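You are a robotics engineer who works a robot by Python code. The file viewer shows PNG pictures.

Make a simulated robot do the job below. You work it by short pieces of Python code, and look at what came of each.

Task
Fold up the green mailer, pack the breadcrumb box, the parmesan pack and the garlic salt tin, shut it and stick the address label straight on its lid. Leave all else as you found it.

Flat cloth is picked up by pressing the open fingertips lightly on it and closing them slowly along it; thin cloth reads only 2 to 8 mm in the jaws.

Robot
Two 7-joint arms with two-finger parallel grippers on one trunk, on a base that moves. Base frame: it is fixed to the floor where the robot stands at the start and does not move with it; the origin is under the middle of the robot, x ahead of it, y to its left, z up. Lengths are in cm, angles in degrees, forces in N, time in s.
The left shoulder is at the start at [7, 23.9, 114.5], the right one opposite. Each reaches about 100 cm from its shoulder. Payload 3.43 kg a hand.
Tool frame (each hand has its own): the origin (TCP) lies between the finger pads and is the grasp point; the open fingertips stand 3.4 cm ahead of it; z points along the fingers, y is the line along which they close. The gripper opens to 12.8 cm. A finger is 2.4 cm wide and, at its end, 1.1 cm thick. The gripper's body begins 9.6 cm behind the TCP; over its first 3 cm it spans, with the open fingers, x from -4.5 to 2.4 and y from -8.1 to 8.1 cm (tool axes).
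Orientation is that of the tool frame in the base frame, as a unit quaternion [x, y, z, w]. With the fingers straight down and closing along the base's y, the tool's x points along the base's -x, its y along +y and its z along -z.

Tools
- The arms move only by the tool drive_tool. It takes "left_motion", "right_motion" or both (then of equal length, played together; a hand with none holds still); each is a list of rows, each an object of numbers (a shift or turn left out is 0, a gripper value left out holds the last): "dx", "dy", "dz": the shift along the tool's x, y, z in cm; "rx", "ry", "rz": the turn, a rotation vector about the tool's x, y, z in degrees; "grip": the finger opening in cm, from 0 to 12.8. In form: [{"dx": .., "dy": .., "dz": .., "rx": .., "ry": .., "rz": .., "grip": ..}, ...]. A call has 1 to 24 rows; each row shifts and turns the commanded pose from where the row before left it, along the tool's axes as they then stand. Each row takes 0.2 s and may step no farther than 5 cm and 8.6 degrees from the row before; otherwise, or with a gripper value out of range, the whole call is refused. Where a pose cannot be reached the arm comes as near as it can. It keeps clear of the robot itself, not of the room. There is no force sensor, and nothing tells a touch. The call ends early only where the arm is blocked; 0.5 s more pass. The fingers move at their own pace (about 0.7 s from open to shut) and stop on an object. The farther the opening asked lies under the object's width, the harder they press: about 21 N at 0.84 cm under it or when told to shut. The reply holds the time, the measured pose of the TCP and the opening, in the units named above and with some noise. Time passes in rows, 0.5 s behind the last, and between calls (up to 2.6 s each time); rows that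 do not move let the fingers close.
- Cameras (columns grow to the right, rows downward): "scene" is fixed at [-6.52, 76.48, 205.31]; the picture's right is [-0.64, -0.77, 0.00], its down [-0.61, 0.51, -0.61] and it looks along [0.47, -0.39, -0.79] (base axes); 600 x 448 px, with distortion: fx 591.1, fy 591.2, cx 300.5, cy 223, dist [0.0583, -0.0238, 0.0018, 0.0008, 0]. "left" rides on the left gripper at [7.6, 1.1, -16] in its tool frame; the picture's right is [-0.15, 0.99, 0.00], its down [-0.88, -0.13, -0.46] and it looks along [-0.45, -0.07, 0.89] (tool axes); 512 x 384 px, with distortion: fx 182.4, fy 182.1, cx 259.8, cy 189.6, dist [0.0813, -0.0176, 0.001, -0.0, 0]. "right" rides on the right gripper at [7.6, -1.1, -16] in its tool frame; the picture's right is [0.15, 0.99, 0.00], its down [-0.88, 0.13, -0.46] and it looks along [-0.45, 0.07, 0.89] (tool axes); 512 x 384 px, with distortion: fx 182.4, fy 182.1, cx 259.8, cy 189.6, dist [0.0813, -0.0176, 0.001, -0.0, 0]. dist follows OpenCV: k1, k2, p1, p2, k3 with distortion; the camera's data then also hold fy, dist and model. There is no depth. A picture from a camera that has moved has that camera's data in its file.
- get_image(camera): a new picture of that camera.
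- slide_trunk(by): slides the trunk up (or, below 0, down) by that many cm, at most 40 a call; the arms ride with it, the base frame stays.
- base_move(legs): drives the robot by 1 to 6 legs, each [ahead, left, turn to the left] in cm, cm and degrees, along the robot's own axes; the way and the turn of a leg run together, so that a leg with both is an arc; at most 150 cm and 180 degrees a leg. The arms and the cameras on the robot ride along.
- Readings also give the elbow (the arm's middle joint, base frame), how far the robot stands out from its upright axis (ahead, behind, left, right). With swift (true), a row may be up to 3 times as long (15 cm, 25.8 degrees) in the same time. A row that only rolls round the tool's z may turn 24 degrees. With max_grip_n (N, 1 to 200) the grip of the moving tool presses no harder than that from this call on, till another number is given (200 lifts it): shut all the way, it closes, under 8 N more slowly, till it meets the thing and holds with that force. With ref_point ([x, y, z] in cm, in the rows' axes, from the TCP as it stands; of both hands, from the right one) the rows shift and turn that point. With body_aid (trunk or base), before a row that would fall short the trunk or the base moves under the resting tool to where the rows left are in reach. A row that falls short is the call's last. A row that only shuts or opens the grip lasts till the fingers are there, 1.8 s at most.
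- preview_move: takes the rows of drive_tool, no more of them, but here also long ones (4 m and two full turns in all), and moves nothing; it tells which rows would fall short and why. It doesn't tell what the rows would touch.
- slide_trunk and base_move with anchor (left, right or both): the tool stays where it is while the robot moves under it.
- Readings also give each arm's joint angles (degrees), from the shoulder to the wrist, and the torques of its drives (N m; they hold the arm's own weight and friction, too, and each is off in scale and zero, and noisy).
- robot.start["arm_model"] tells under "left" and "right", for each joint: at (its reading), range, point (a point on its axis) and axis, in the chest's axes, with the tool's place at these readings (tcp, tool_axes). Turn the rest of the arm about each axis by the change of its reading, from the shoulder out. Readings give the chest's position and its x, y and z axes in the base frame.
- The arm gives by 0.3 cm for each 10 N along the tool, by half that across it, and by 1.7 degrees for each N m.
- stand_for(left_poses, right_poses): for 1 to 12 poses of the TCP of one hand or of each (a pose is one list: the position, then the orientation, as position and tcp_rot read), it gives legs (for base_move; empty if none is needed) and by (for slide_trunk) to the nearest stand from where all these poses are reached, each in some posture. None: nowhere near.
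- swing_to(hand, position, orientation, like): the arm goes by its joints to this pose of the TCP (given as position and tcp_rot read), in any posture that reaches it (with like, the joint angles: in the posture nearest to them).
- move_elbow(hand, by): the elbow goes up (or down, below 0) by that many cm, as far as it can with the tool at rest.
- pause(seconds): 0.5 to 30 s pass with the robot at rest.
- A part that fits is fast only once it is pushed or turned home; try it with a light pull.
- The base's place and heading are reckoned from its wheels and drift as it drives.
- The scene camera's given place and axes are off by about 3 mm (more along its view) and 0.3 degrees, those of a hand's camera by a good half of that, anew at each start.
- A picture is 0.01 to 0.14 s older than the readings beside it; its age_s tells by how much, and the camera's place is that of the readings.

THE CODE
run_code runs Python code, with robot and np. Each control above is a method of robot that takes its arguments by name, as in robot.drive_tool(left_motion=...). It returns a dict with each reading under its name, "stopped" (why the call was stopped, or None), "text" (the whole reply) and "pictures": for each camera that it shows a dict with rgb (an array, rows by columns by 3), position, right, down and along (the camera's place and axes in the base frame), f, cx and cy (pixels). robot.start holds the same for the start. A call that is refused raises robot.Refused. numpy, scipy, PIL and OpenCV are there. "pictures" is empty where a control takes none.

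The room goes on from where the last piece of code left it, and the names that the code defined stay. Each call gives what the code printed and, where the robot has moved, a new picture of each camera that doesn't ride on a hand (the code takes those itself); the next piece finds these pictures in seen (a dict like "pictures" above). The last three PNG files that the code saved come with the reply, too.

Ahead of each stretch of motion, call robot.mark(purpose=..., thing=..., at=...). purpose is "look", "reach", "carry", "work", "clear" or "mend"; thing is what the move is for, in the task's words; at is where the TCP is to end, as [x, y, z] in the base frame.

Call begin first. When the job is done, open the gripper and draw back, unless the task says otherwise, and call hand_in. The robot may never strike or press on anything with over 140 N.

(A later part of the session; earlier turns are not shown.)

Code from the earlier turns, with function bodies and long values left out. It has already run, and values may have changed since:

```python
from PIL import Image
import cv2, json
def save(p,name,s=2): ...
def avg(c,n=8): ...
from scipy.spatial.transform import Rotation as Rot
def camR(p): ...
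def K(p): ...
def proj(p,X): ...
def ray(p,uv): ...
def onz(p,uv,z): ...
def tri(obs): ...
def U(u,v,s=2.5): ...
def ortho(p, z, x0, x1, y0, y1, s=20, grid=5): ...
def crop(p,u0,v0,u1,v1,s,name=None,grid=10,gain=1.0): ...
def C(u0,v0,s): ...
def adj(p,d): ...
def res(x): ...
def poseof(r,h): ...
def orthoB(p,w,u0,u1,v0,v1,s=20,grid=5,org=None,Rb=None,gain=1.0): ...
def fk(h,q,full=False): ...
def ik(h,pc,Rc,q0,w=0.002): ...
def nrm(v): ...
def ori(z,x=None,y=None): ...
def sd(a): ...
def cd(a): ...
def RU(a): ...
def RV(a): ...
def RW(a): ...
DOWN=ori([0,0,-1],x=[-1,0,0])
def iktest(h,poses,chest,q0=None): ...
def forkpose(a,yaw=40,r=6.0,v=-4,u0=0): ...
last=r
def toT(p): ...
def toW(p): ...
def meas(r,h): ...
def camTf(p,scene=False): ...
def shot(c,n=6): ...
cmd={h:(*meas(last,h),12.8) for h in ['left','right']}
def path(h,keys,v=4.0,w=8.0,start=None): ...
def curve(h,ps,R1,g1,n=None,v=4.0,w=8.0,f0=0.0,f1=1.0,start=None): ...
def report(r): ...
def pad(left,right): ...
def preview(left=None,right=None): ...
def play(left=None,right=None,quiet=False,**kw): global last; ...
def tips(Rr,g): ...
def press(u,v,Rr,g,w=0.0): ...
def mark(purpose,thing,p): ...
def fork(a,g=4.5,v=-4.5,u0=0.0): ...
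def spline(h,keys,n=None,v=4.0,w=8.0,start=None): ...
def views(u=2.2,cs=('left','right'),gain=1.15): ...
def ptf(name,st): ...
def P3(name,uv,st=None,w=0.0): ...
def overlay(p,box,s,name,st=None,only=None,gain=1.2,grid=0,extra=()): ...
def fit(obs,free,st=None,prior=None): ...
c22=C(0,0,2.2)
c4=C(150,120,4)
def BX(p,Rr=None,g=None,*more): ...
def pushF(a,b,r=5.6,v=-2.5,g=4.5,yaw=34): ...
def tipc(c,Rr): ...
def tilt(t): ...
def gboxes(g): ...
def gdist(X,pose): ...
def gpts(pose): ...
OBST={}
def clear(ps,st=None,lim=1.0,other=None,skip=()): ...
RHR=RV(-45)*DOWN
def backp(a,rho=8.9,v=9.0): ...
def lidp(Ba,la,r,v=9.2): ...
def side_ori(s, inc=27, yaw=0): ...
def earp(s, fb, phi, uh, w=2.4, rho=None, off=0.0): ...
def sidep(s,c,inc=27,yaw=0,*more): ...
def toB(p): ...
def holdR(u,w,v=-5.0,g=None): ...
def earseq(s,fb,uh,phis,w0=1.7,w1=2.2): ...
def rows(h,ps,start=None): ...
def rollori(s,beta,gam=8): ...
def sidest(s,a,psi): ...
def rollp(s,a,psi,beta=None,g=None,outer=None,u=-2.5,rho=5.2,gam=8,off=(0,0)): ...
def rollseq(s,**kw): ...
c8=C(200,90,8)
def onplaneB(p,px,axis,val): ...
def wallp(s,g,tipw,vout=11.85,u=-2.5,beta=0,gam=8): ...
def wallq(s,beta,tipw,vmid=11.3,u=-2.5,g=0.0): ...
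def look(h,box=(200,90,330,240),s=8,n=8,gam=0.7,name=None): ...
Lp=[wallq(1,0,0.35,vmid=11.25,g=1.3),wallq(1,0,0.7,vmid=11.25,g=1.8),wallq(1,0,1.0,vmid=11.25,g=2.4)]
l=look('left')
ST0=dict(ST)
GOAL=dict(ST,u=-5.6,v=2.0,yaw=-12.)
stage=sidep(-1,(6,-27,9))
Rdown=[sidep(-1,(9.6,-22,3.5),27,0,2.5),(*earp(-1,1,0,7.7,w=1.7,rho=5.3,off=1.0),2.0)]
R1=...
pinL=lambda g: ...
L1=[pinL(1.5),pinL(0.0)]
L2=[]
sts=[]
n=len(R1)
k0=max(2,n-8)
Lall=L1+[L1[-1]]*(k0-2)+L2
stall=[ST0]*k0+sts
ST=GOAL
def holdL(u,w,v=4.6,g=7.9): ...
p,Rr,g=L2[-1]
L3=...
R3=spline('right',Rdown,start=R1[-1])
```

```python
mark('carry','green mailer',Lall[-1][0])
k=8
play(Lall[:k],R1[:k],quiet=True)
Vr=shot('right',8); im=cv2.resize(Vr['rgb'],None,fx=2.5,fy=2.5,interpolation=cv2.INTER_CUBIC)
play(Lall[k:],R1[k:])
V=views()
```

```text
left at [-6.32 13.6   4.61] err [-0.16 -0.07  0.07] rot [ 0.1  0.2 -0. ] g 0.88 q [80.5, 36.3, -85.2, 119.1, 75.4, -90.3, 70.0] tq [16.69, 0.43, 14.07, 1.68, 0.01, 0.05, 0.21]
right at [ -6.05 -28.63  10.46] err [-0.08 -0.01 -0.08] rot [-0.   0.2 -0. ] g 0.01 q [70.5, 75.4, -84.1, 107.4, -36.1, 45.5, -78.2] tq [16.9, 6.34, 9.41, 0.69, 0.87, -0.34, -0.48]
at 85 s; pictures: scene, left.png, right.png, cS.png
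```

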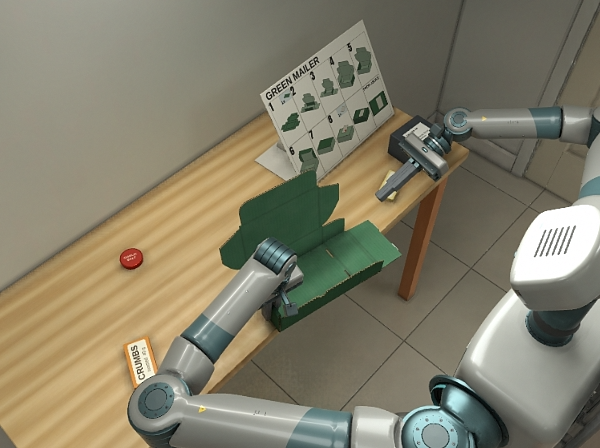

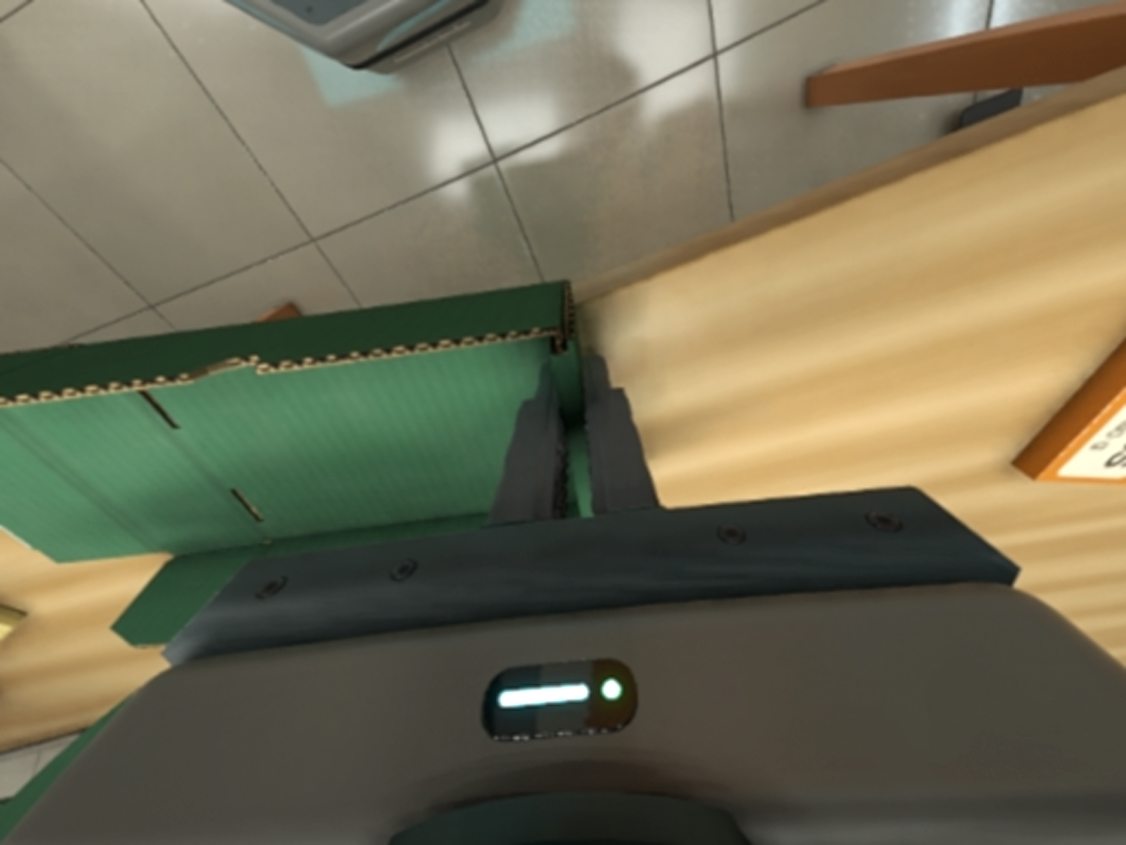

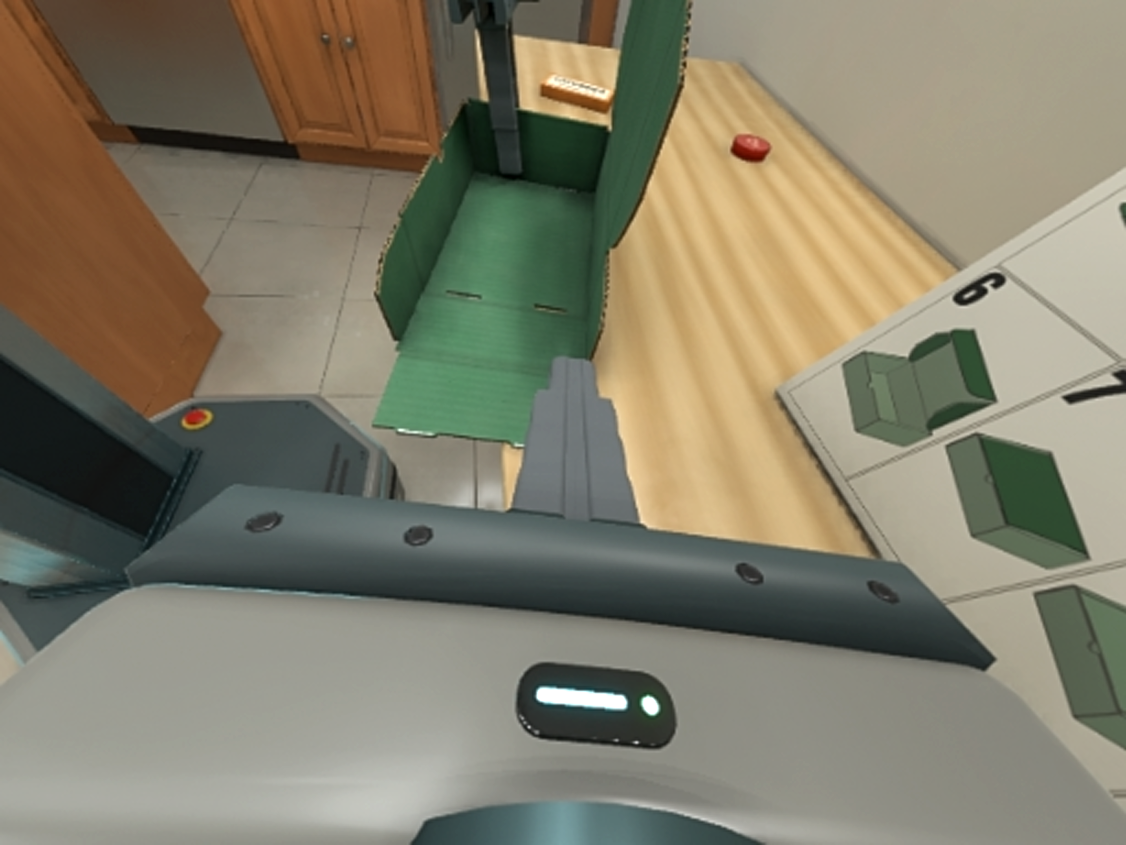

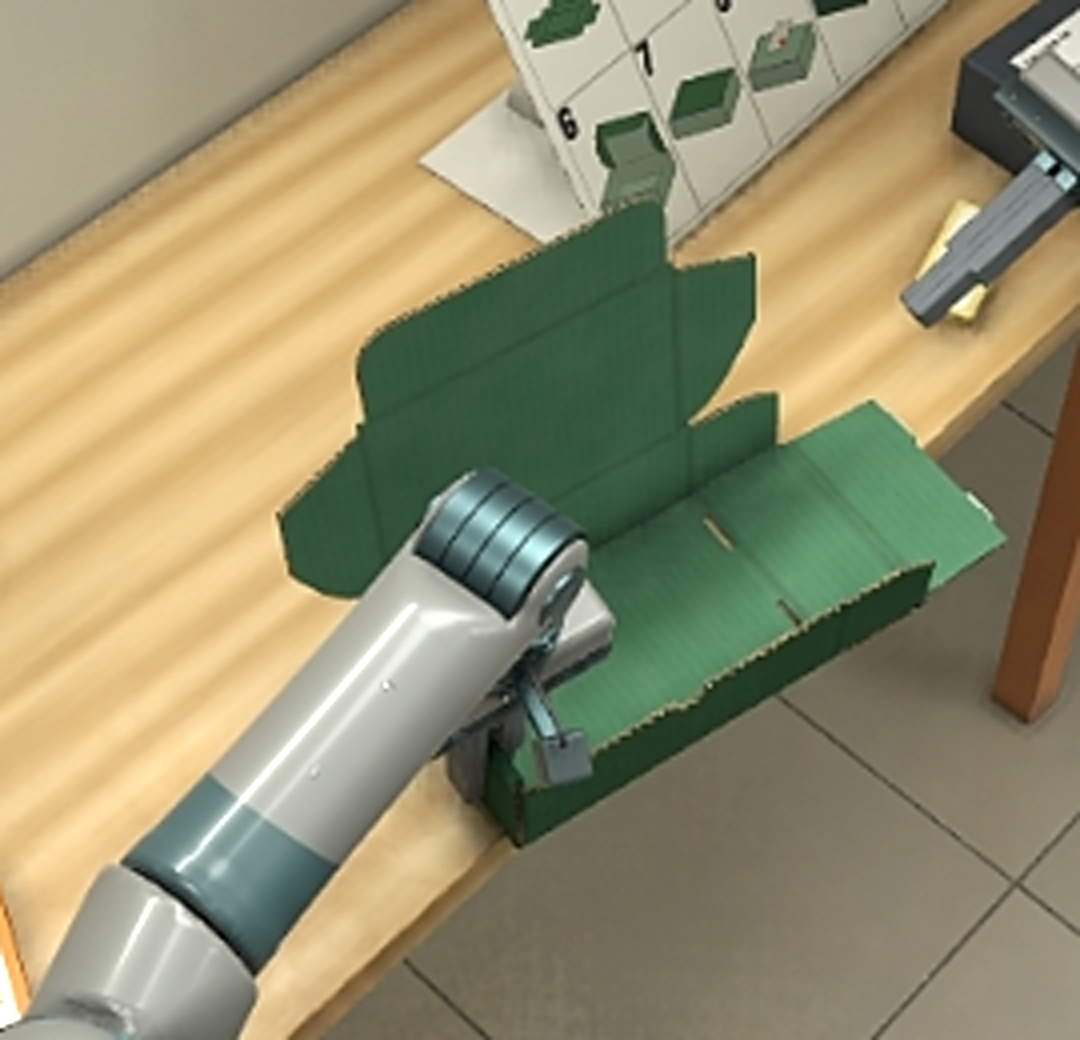

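```python
l,rr,sc=V['left'],V['right'],V['scene']
obs=[(rr,c22(446,293),'floor',(-5.48,-10.95)),(rr,c22(481,296),'floor',(-2.35,-10.95)),(rr,c22(534,306),'floor',(2.35,-10.95)),(rr,c22(566,310),'floor',(5.48,-10.95)),(rr,c22(373,426),'iR',(-6.8,-25.65)),(rr,c22(377,293),'eFR',(-12.4,-18.2)),(rr,c22(608,250),'B',(14.1,-11.25)),
(l,c22(177,428),'floor',(-2.35,-10.95)),(l,c22(233,489),'floor',(2.35,-10.95)),(l,c22(261,520),'floor',(5.48,-10.95)),(l,c22(56,562),'iR',(6.8,-25.65)),(l,c22(112,627),'eBR',(12.4,-18.2)),
(sc,c4(1006,539),'iR',(-6.8,-25.65)),(sc,c4(871,400),'iR',(6.8,-25.65)),(sc,c4(754,254),'dR',(25.85,-16.4)),(sc,c4(776,394),'eBR',(12.4,-18.2)),(sc,c4(934,563),'eFR',(-12.4,-18.2)),(sc,c4(279,515),'dL',(25.85,16.4)),(sc,c4(520,846),'floor',(-7.6,11.6))]
ST=fit(obs,['u','v','w','yaw','B','F','dL']); ST['w']=0
def holdL(u,w,v=4.9,g=6.9): return BX(press(u,v,RHR,g,w),RHR,g)
p,Rr,g=cmd['left']
L3=[(p,Rr,1.5),(p,Rr,2.6)]; L3+=spline('left',[(p+[0,0,7.5],Rr,3.0),BX(toB(holdL(3.6,0)[0])+[-0.5,0.5,9],RV(-27)*DOWN,6.0),(*holdL(3.6,1.2),3.0),(*holdL(3.6,-0.2),0.7),(*holdL(3.6,-1.3),0.5)],start=L3[-1])
R3=spline('right',[sidep(-1,(9.6,-22,3.5),27,0,1.0),(*earp(-1,1,0,7.7,w=1.7,rho=5.3,off=1.0),1.0)],n=len(L3))
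mark('reach','floor of the green mailer',L3[-1][0]); play(L3,R3)
V=views()
```

```text
{'u': -5.44, 'v': 1.98, 'w': 0.01, 'yaw': -12.08, 'B': 83.65, 'F': 81.84, 'dL': 9.76} res [ 1.3 -0.2  1.3  0.9  0.6 -0.   1.3  0.4  1.7 -1.4  0.4  0.5  0.9  1.  -0.8 -0.8 -1.4 -1.  -0.5  0.1 -0.3  0.1 -1.9  0.2 -0.3  0.7 -0.3  0.2 -1.2  0.  -0.3
  0.5 -0.2  1.  -1.2  1.5 -0.8  2.1]
left at [-2.59  6.33  3.12] err [-0.17 -0.02  1.17] rot [-0.4 -1.8  0.1] g 6.87 q [73.4, 30.8, -94.5, 129.8, 23.8, -87.7, 88.9] tq [5.32, 1.68, -4.86, 0.34, 4.47, 0.01, 0.08]
right at [  0.08 -19.73   3.38] err [-0.05  0.06  0.14] rot [0.  0.1 0. ] g 0.01 q [69.1, 60.2, -88.6, 99.5, -39.1, 36.6, -77.8] tq [20.68, 5.16, 10.01, 0.82, 0.8, -0.27, -0.52]
at 89 s; pictures: scene, left.png, right.png, cS.png
```

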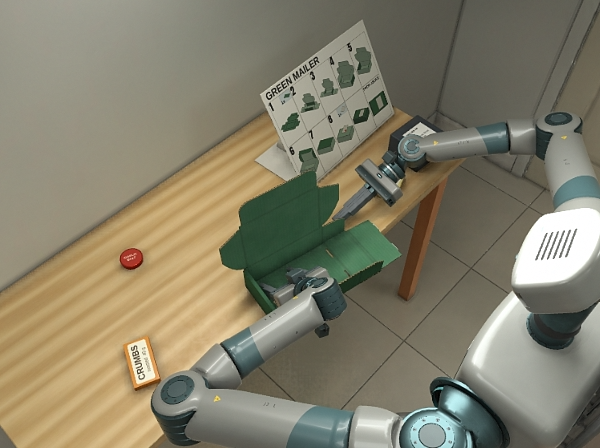

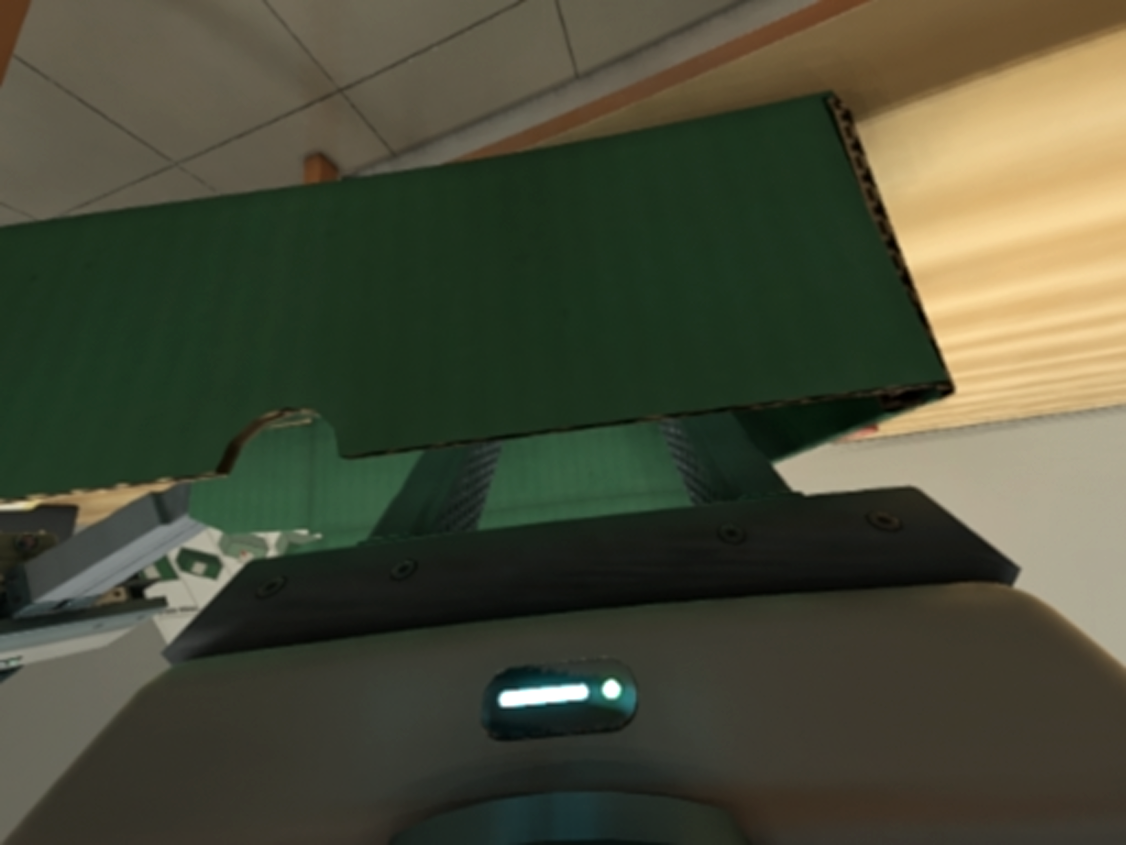

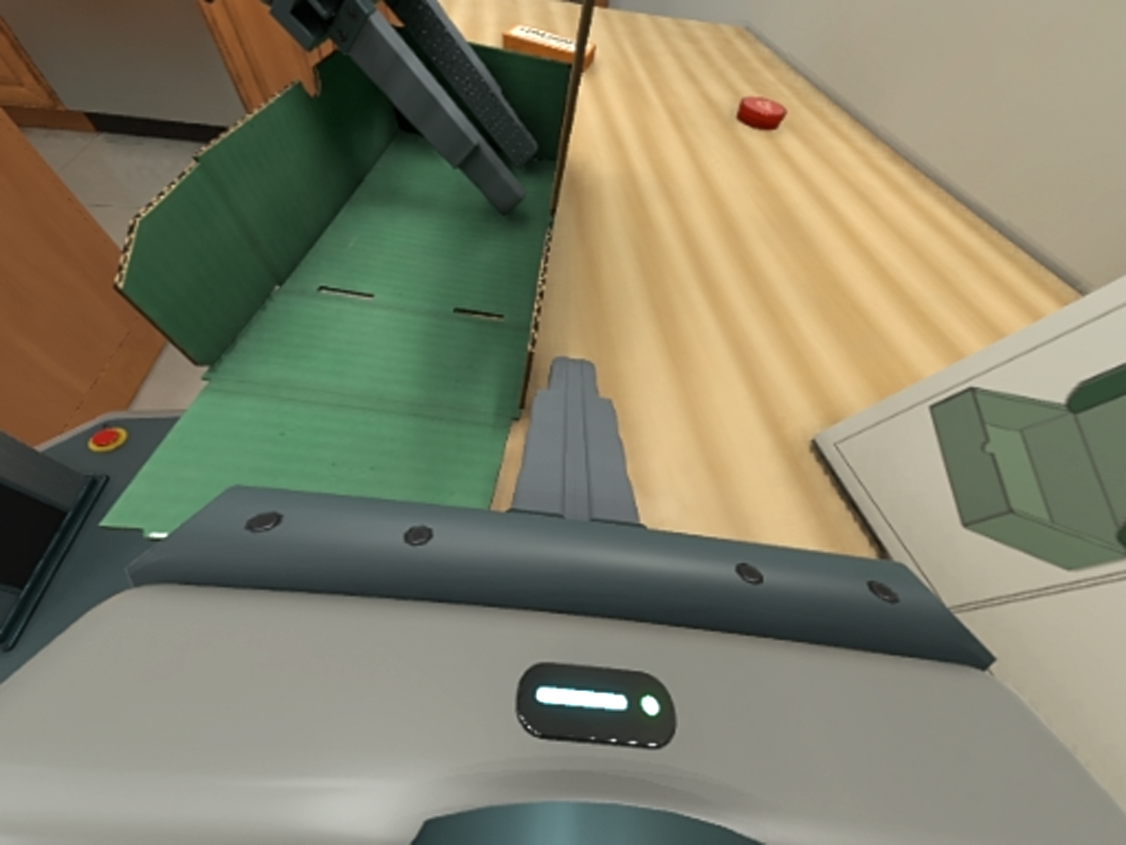

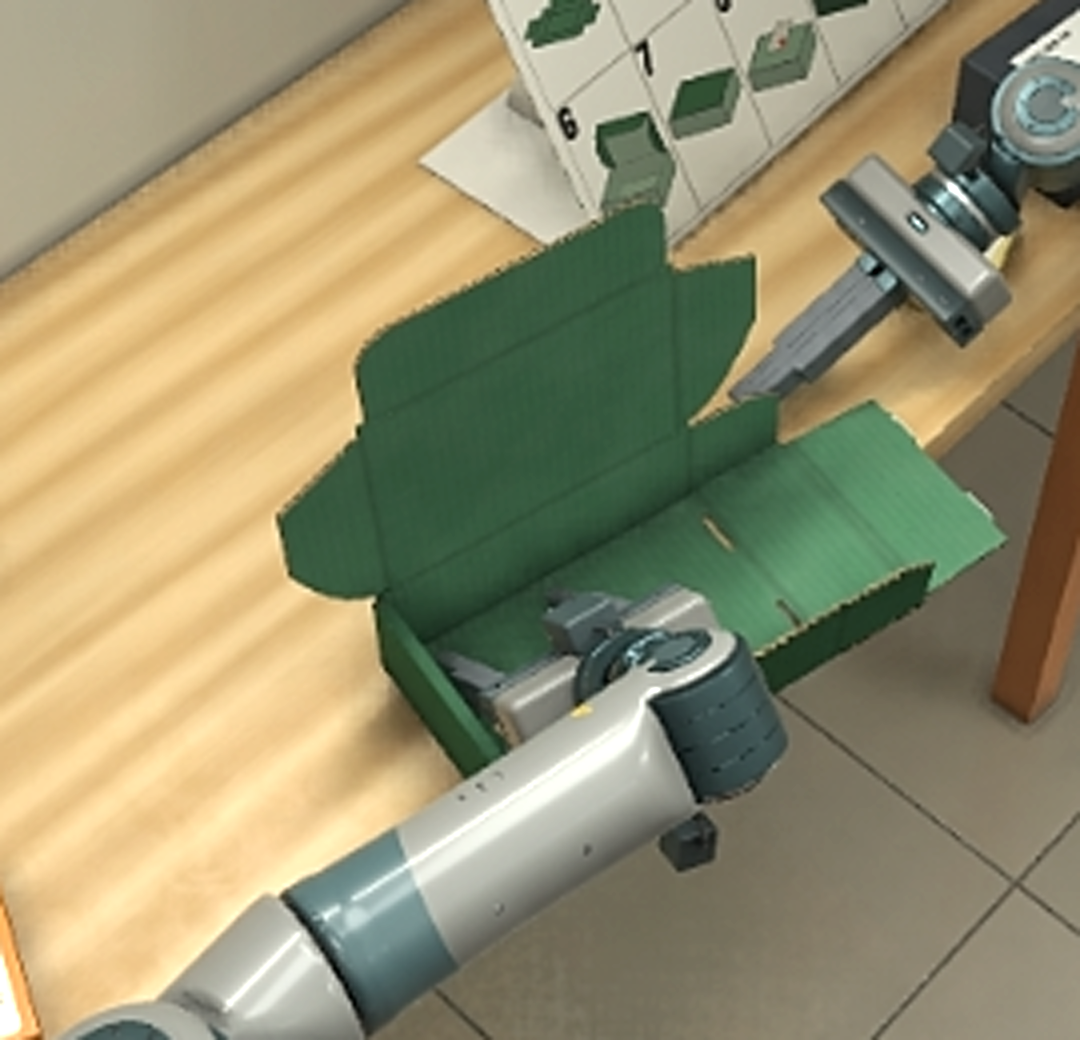

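```python
Rp=earseq(-1,1,7.7,[4,16,28,40,52])
mark('work','back right ear of the green mailer',Rp[-1][0]); play(None,Rp)
sc2=shot('scene'); a=crop(V['scene'],200,170,420,350,3,None,grid=0); b=crop(sc2,200,170,420,350,3,None,grid=0)
Image.fromarray(np.hstack([a,b])).save('cS.png')
```

```text
left at [-2.58  6.33  3.12] err [-0.16 -0.02  1.17] rot [-0.4 -1.8  0.1] g 6.87 q [73.3, 30.8, -94.5, 129.8, 23.8, -87.6, 88.9] tq [4.89, 2.09, -4.3, 1.1, 4.44, 0.13, 0.16]
right at [ -5.39 -17.39   3.58] err [-0.09 -0.21  0.07] rot [-0.1  0.1 -0.3] g 0.01 q [70.5, 63.6, -93.3, 111.0, -44.0, 28.0, -72.6] tq [19.44, 5.26, 8.78, 2.56, 0.67, -0.21, -0.46]
at 91 s; pictures: scene, cS.png
```

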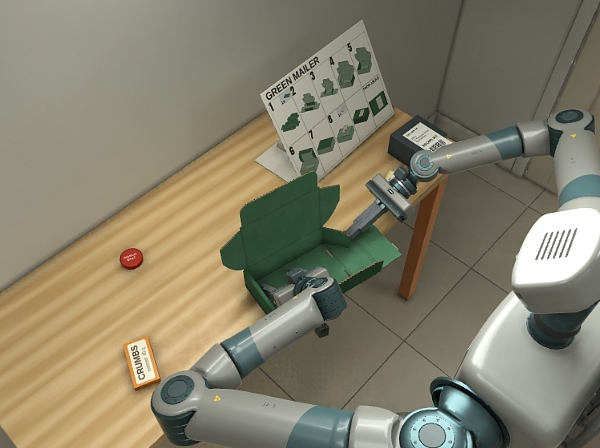

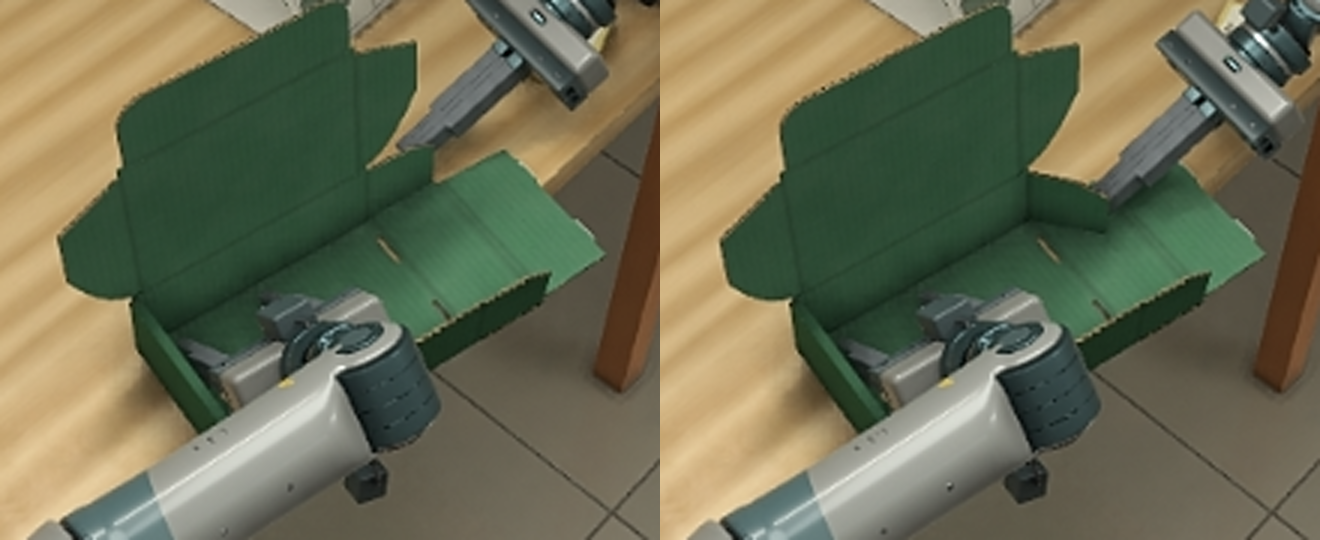

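```python
PH=[64,77,90,103,115,126,136]
R1=earseq(-1,1,7.7,PH); R1+=[R1[-1]]*2+earseq(-1,1,7.7,[117,96])
R2=spline('right',[sidep(-1,(-1,-17,2.4),27,0,3.5),sidep(-1,(-5.5,-20.1,2.3),27,0,3.5),sidep(-1,(-10,-19.8,2.0),27,0,3.0),(*earp(-1,-1,0,-7.8,w=1.7,rho=5.3,off=0.8),2.5)],start=R1[-1])
PF=[4,17,30,44,58,73,88,102,115,126,136]
R3=earseq(-1,-1,-7.7,PF); R3+=[R3[-1]]*2+earseq(-1,-1,-7.7,[118,98]); R3+=spline('right',[sidep(-1,(-2.5,-17,2.4),27,0,3.0)],start=R3[-1])
clear(R1+R2+R3,ST,other=cmd['left'],skip=('eBR','eFR'),lim=0.6)
t=preview(None,R1+R2+R3)
if 'every row' in t:
    mark('work','back right ear of the green mailer',R1[6][0]); r=play(None,R1+R2,quiet=True)
    if not r['stopped']:
        mark('work','front right ear of the green mailer',R3[10][0]); play(None,R3)
    V=views()
```

```text
35 rows; every row is in reach
left at [-2.57  6.31  3.12] err [-0.16 -0.04  1.17] rot [-0.4 -1.8 -0.2] g 6.91 q [74.0, 30.8, -95.3, 129.7, 23.9, -87.2, 89.4] tq [5.64, 1.33, -3.59, 0.73, 4.28, -0.39, 0.1]
right at [-12.11 -16.84   4.06] err [-0.03  0.24  0.12] rot [-0.2  0.1  0.1] g 0.01 q [68.8, 69.4, -94.9, 122.7, -52.5, 22.5, -65.7] tq [16.12, 6.63, 8.98, 1.98, 0.52, -0.47, -0.5]
at 99 s; pictures: scene, left.png, right.png, cS.png
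```

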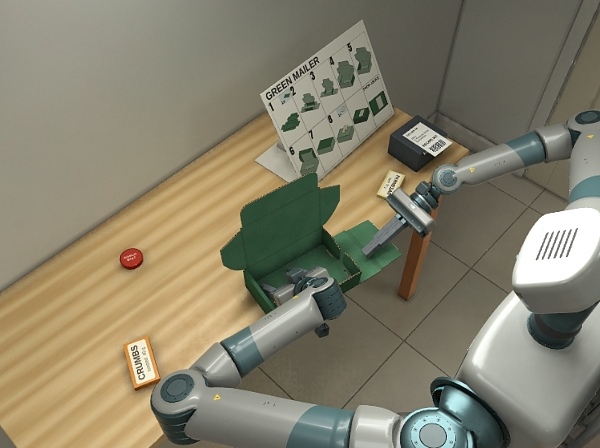

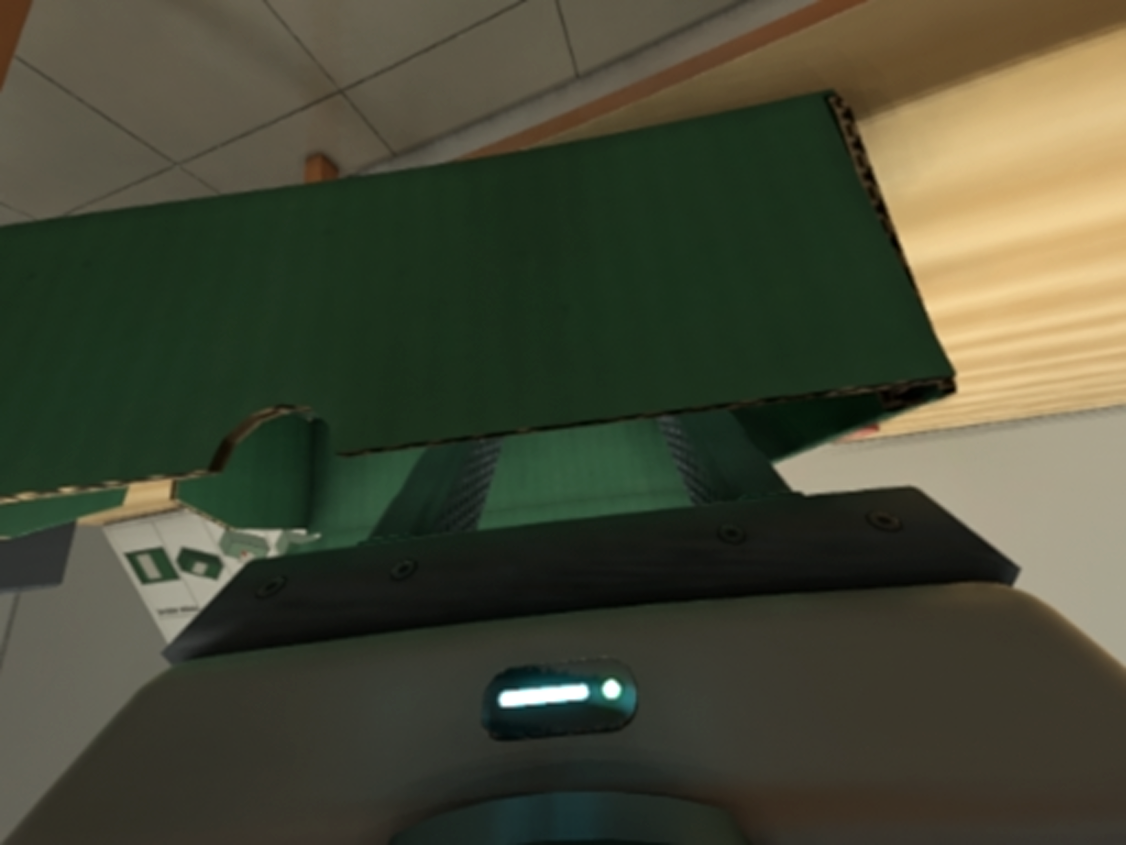

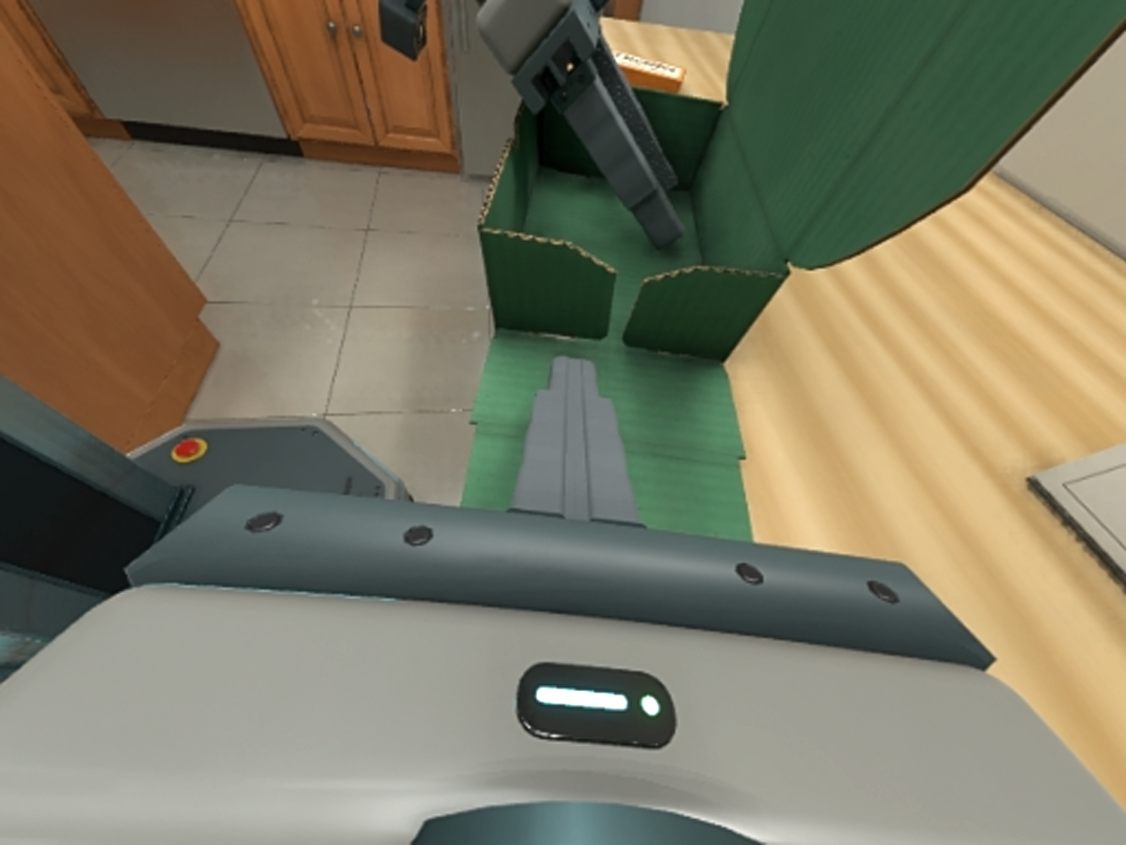

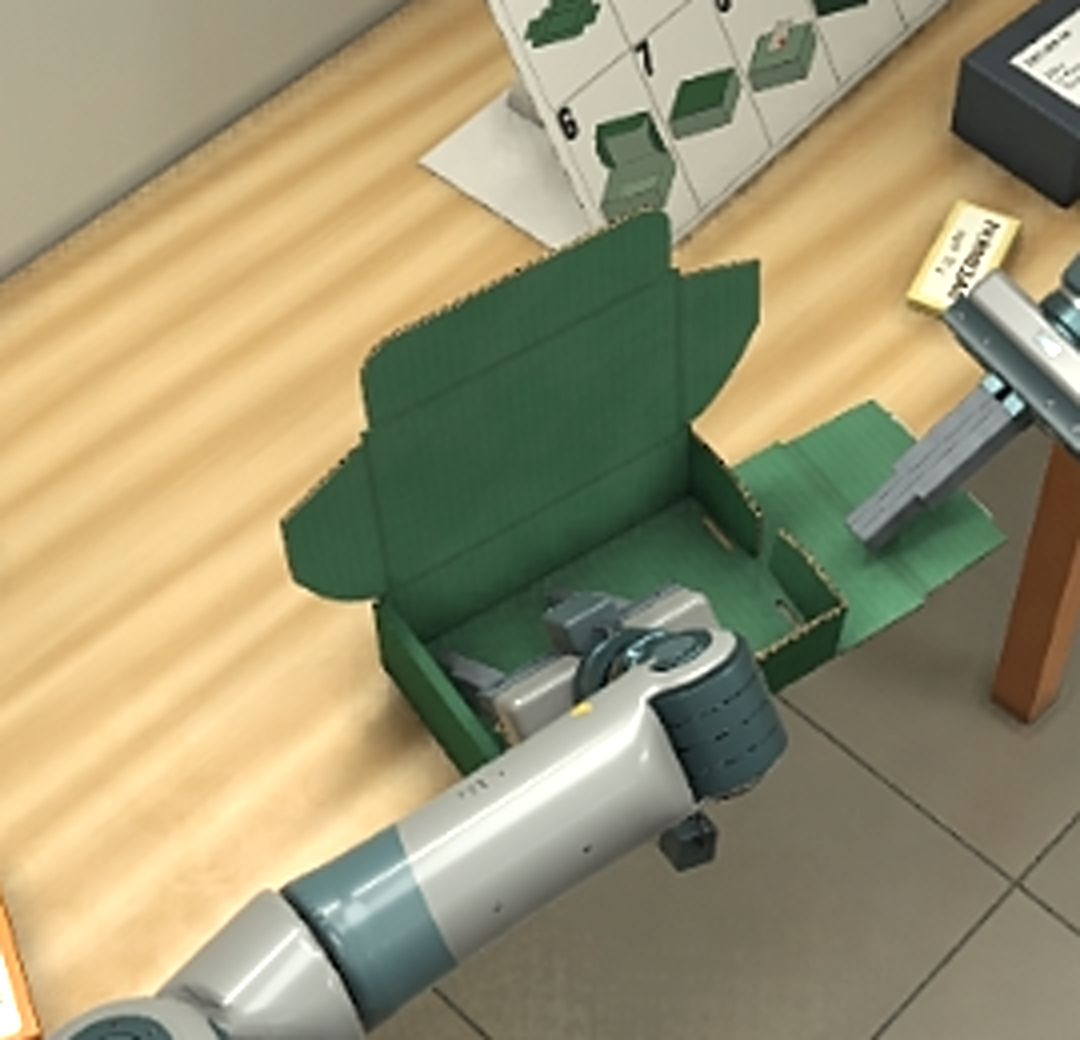

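```python
l,rr,sc=V['left'],V['right'],V['scene']
obs=[(rr,c22(470,422),'oR',(-7.45,-18.35)),(rr,c22(746,459),'oR',(7.45,-18.35)),(rr,c22(493,331),'oR',(-7.45,-11.55)),(rr,c22(725,362),'oR',(7.45,-11.55)),(rr,c22(481,229),'F',(-14.15,-11.25)),(rr,c22(788,275),'B',(14.1,-11.25)),
(rr,c22(614,271),'eFR',(-12.4,-18.2)),(rr,c22(606,338),'eFR',(-7.75,-18.2)),(rr,c22(645,282),'eBR',(12.4,-18.2)),(rr,c22(623,344),'eBR',(7.75,-18.2)),
(sc,c4(1006,539),'iR',(-6.8,-25.65)),(sc,c4(871,400),'iR',(6.8,-25.65)),(sc,c4(759,260),'dR',(25.85,-16.4)),(sc,c4(282,523),'dL',(25.85,16.4))]
ST.update(eFR=88,eBR=88); ST=fit(obs,['u','v','w','yaw','B','F','eFR','eBR']); ST['w']=0
def rollseq2(s):
    K_=[(0,0,63,0),(6,6,63,0),(13,13,63,0),(21,21,63,0),(30,29,63,1),(40,35,63,2.5),(51,39,63,4),(62,41,62,5.5),(73,43,60,6.5),(82,46,57,7.0)]
    out=[(a,p,*rollp(s,a,p,b,g)) for a,p,b,g in K_]
    for a,p,o in[(88,52,(12.6,4.4)),(90,62,(12.1,4.4)),(90,73,(11.9,4.3)),(90,84,(11.8,4.2)),(90,95,(11.8,4.1)),(90,105,(11.8,3.9)),(90,115,(11.8,3.6)),(90,124,(11.85,3.3)),(90,133,(11.9,3.0)),(90,142,(11.95,2.6)),(90,150,(11.95,2.2)),(90,157,(11.95,2.0))]:
        out.append((a,p,*rollp(s,a,p,outer=o,rho=np.interp(p,[95,157],[5.2,7.2]))))
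    return out
RS=rollseq2(-1)
for a,p,q,b in RS[12:]: print(a,p,toB(q[0]),'beta %.0f g %.2f'%(b,q[2]))
b0=toB(RS[0][2][0]); Rq=rollori(-1,63)
R1=spline('right',[BX(b0+[0,-0.5,4.5],Rq,0,3.0),BX(b0+[0,-3.3,2.5],Rq,0,2.5),BX(b0+[0,-3.0,-0.8],Rq,0,2.0),BX(b0+[0,0,-0.9],Rq,0,1.6)])
clear(R1,ST); clear([q for a,p,q,b in RS],[sidest(-1,a,p) for a,p,q,b in RS],other=cmd['left'],lim=0.7,skip=('iR','oR','sR','eFR'))
t=preview(None,R1+[q for a,p_,q,b in RS])
```

```text
{'u': -5.62, 'v': 1.71, 'w': 0.07, 'yaw': -12.12, 'B': 85.48, 'F': 84.01, 'eFR': 86.61, 'eBR': 85.15} res [ 0.8 -0.4 -0.8 -1.4  0.7  1.  -0.2  1.6 -0.1 -0.9 -0.4  0.   0.2  0.1 -0.  -0.1  1.8 -0.3 -0.6  0.1  1.   0.4  1.  -0.1  0.4 -0.4  0.9  0.9]
90 73 [ -2.97 -11.99   9.02] beta 43 g 6.25
90 84 [ -2.97 -11.54   8.8 ] beta 37 g 5.90
90 95 [ -2.97 -11.17   8.55] beta 30 g 5.57
90 105 [ -2.97 -10.66   8.23] beta 23 g 5.50
90 115 [ -2.97 -10.25   7.76] beta 17 g 5.37
90 124 [-2.97 -9.96  7.26] beta 11 g 5.21
90 133 [-2.97 -9.73  6.73] beta 5 g 4.94
90 142 [-2.97 -9.66  6.09] beta 0 g 4.57
90 150 [-2.97 -9.91  5.36] beta 0 g 4.08
90 157 [ -2.97 -10.18   4.78] beta 0 g 3.54
16 [-14.41 -25.05  -1.23] iR/tip+ 0.6
19 [-10.56  -7.11   6.09] hand/body 1.7
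20 [-10.61  -7.36   5.36] hand/body 1.9
21 [-10.66  -7.62   4.78] hand/body 2.2
39 rows; every row is in reach
at 99 s; pictures: scene
```

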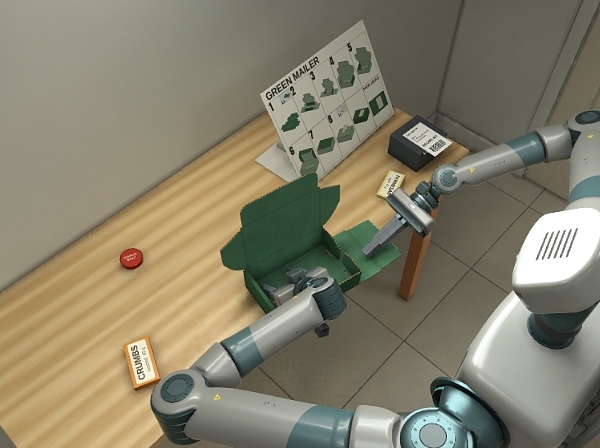

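```python
ST.update(u=-5.56,v=1.82)
def rollseq2(s):
    K_=[(0,0,63,0),(6,6,63,0),(13,13,63,0),(21,21,63,0),(30,29,63,1),(40,35,63,2.5),(51,39,63,4),(62,41,62,5.5),(73,43,60,6.5),(82,46,57,7.0)]
    out=[(a,p,*rollp(s,a,p,b,g)) for a,p,b,g in K_]
    for a,p,o in[(88,52,(12.6,4.4)),(90,62,(12.1,4.4)),(90,73,(11.9,4.3)),(90,84,(11.8,4.2)),(90,95,(11.8,4.1)),(90,105,(11.8,3.9)),(90,115,(11.8,3.6)),(90,124,(11.85,3.3)),(90,133,(11.9,3.0)),(90,142,(11.95,2.6)),(90,150,(11.95,2.2)),(90,157,(11.95,2.0))]:
        out.append((a,p,*rollp(s,a,p,outer=o,rho=np.interp(p,[95,157],[5.2,7.0]))))
    return out
RS=rollseq2(-1); b0=toB(RS[0][2][0])
R1=spline('right',[BX(b0+[0,-0.5,4.5],Rq,0,3.0),BX(b0+[0,-3.3,2.5],Rq,0,2.5),BX(b0+[0,-3.0,-0.8],Rq,0,2.0),BX(b0+[0,0,-0.9],Rq,0,1.6)])
mark('reach','right side wall of the green mailer',R1[-1][0]); r=play(None,R1)
if not r['stopped'] and np.linalg.norm(meas(r,'right')[0]-cmd['right'][0])<0.5:
    Rp=[q for a,p_,q,b in RS[:14]]
    mark('work','right side wall of the green mailer',Rp[-1][0]); play(None,Rp)
V=views()
overlay(V['right'],(140,60,400,280),5,'right.png',st=sidest(-1,90,84),only=['oR','sR','iR','floor','F']);
```

```text
left at [-2.57  6.32  3.12] err [-0.16 -0.03  1.17] rot [-0.4 -1.7 -0.2] g 6.86 q [74.1, 30.8, -95.2, 129.7, 24.1, -87.2, 89.4] tq [5.34, 1.64, -4.07, 0.27, 4.14, 0.19, 0.18]
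right at [-14.63 -24.86  -1.09] err [-0.28  0.09  0.14] rot [ 0.2  0.  -0.1] g 0.01 q [13.0, 74.2, -41.3, 121.2, -59.0, 27.7, -162.7] tq [11.69, 18.07, 7.63, 3.87, 0.55, -0.59, -0.44]
left at [-2.56  6.33  3.12] err [-0.14 -0.02  1.17] rot [-0.4 -1.8 -0.2] g 6.86 q [74.0, 30.8, -95.3, 129.7, 23.9, -87.3, 89.4] tq [5.1, 2.57, -4.07, 0.34, 4.22, 0.06, 0.14]
right at [-10.86  -8.9    9.08] err [ 0.04 -0.06  0.28] rot [ 0.1 -0.1 -0.2] g 5.94 q [56.9, 45.8, -57.0, 134.5, -111.0, 74.6, -85.5] tq [19.17, 4.43, 6.51, 1.39, 0.39, -0.54, -0.43]
at 107 s; pictures: scene, left.png, cS.png, right.png
```

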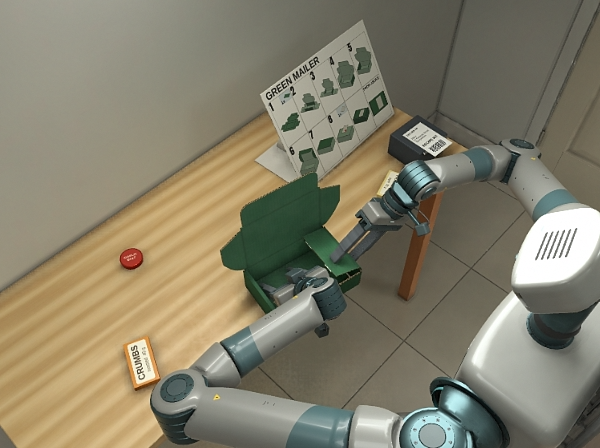

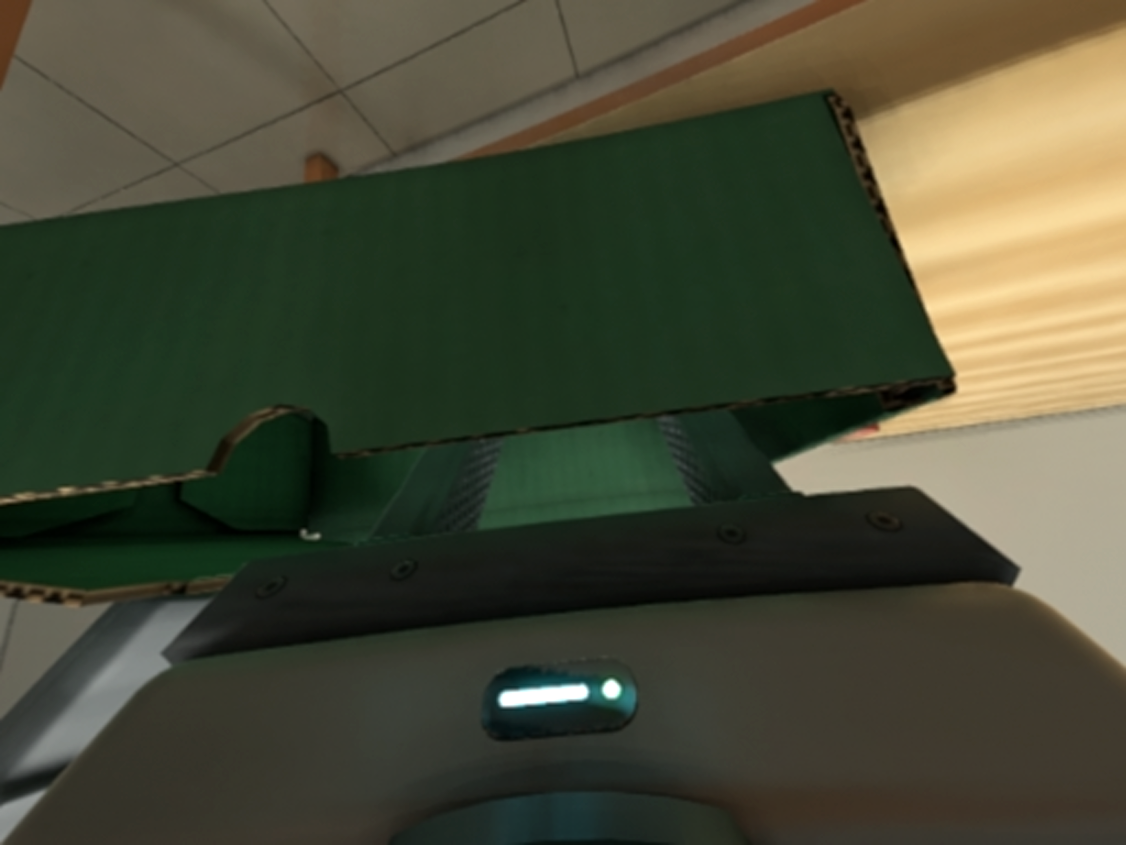

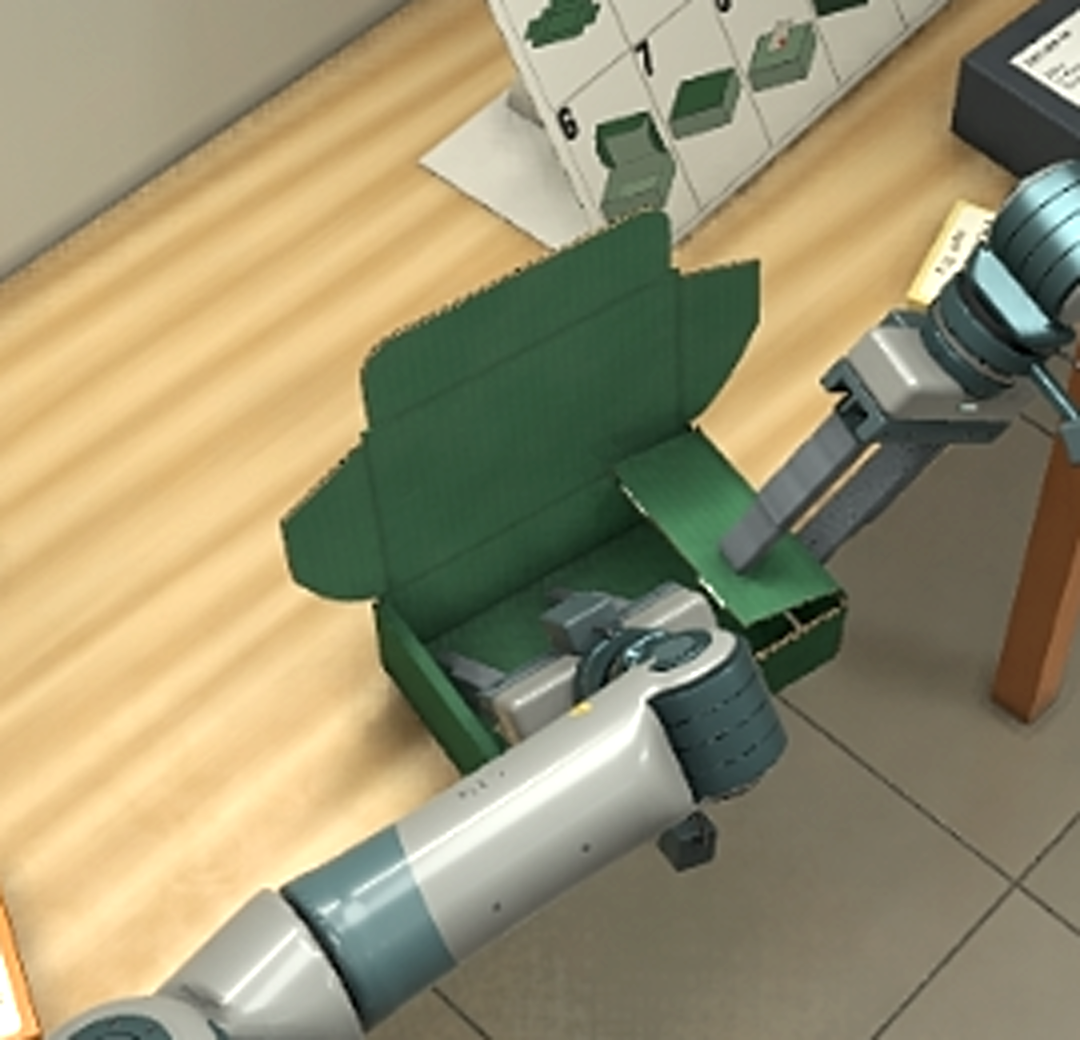

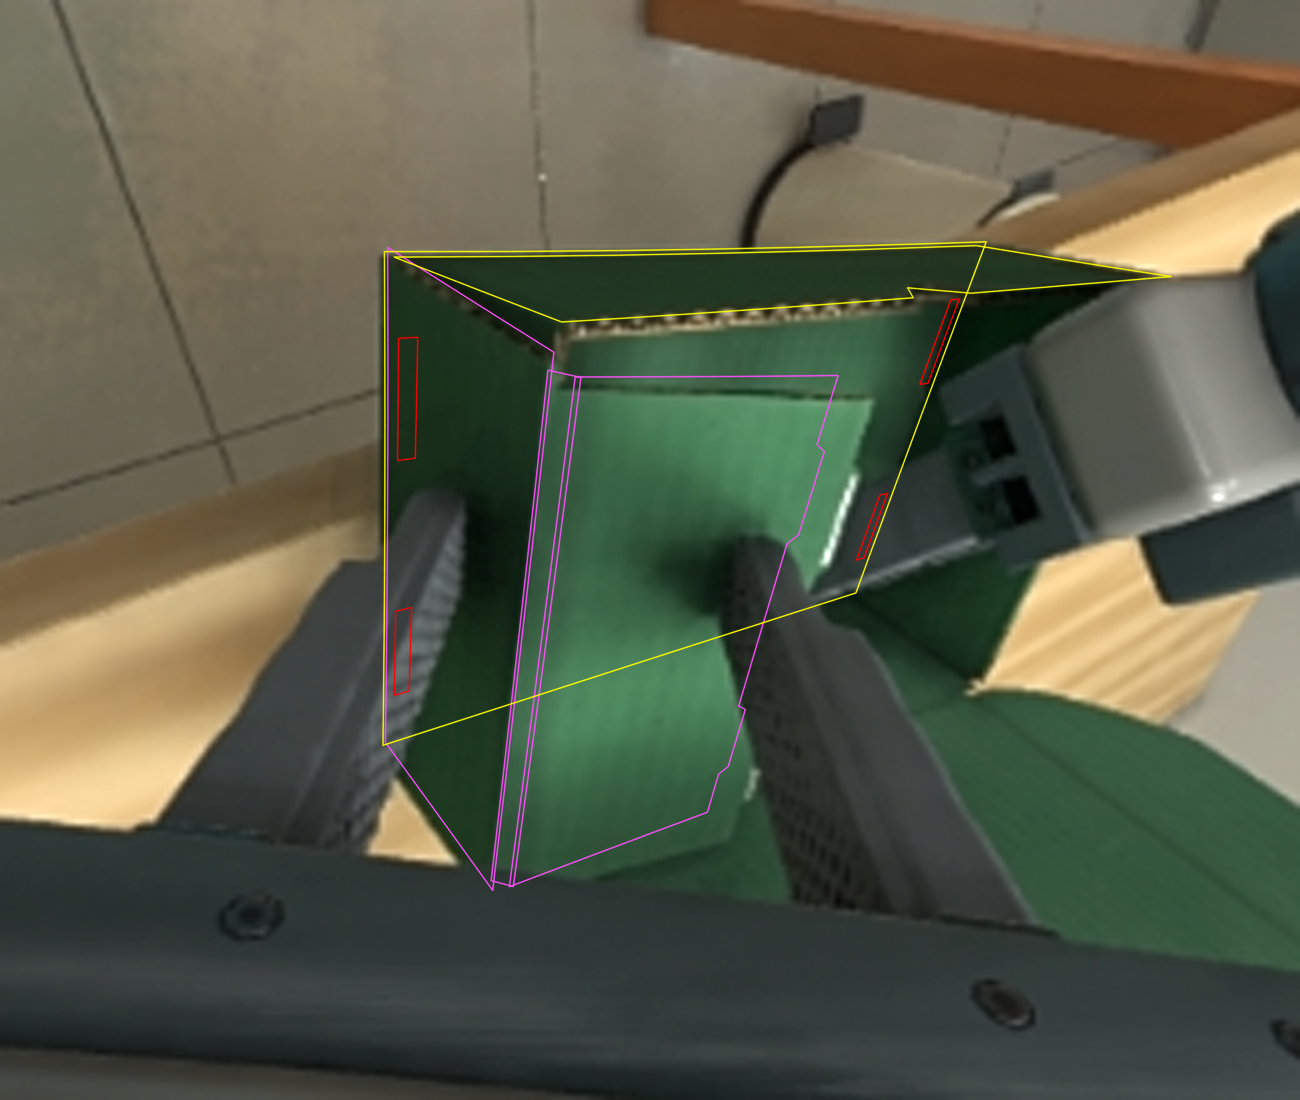

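```python
Rp=[q for a,p_,q,b in RS[14:]]
Rp+=[wallp(-1,2.9,0.9,11.9),wallp(-1,2.2,0.8,11.85),wallp(-1,1.4,0.8,11.8)]
Rp+=[wallq(-1,b,w) for b,w in[(1,0.95),(3.5,1.05),(6,1.15),(8,1.2),(8,1.2),(8,1.2),(5,1.2),(2.5,1.15),(0.5,1.1),(0.5,1.05)]]
mark('work','right side wall of the green mailer',Rp[-1][0]); play(None,Rp)
rr=look('right',(190,90,320,240)); l=look('left',(40,170,180,270),9); print(toB(meas(last,'right')[0]))
```

```text
left at [-2.47  6.4   3.16] err [-0.06  0.05  1.21] rot [-0.4 -1.8 -0.2] g 6.91 q [73.8, 30.8, -95.4, 129.6, 23.7, -87.3, 89.5] tq [5.16, 1.69, -2.93, 0.31, 4.14, 0.33, 0.11]
right at [-10.85  -8.37   5.14] err [-0.    0.27  0.55] rot [ 0.8 -0.4 -0.3] g 1.46 q [78.0, 29.6, -82.2, 124.5, -106.1, 98.2, -75.1] tq [19.92, 2.73, 3.54, -0.08, 1.1, 1.47, -0.5]
[ -3.03 -11.07   5.14]
at 112 s; pictures: scene, right.png, left.png
```

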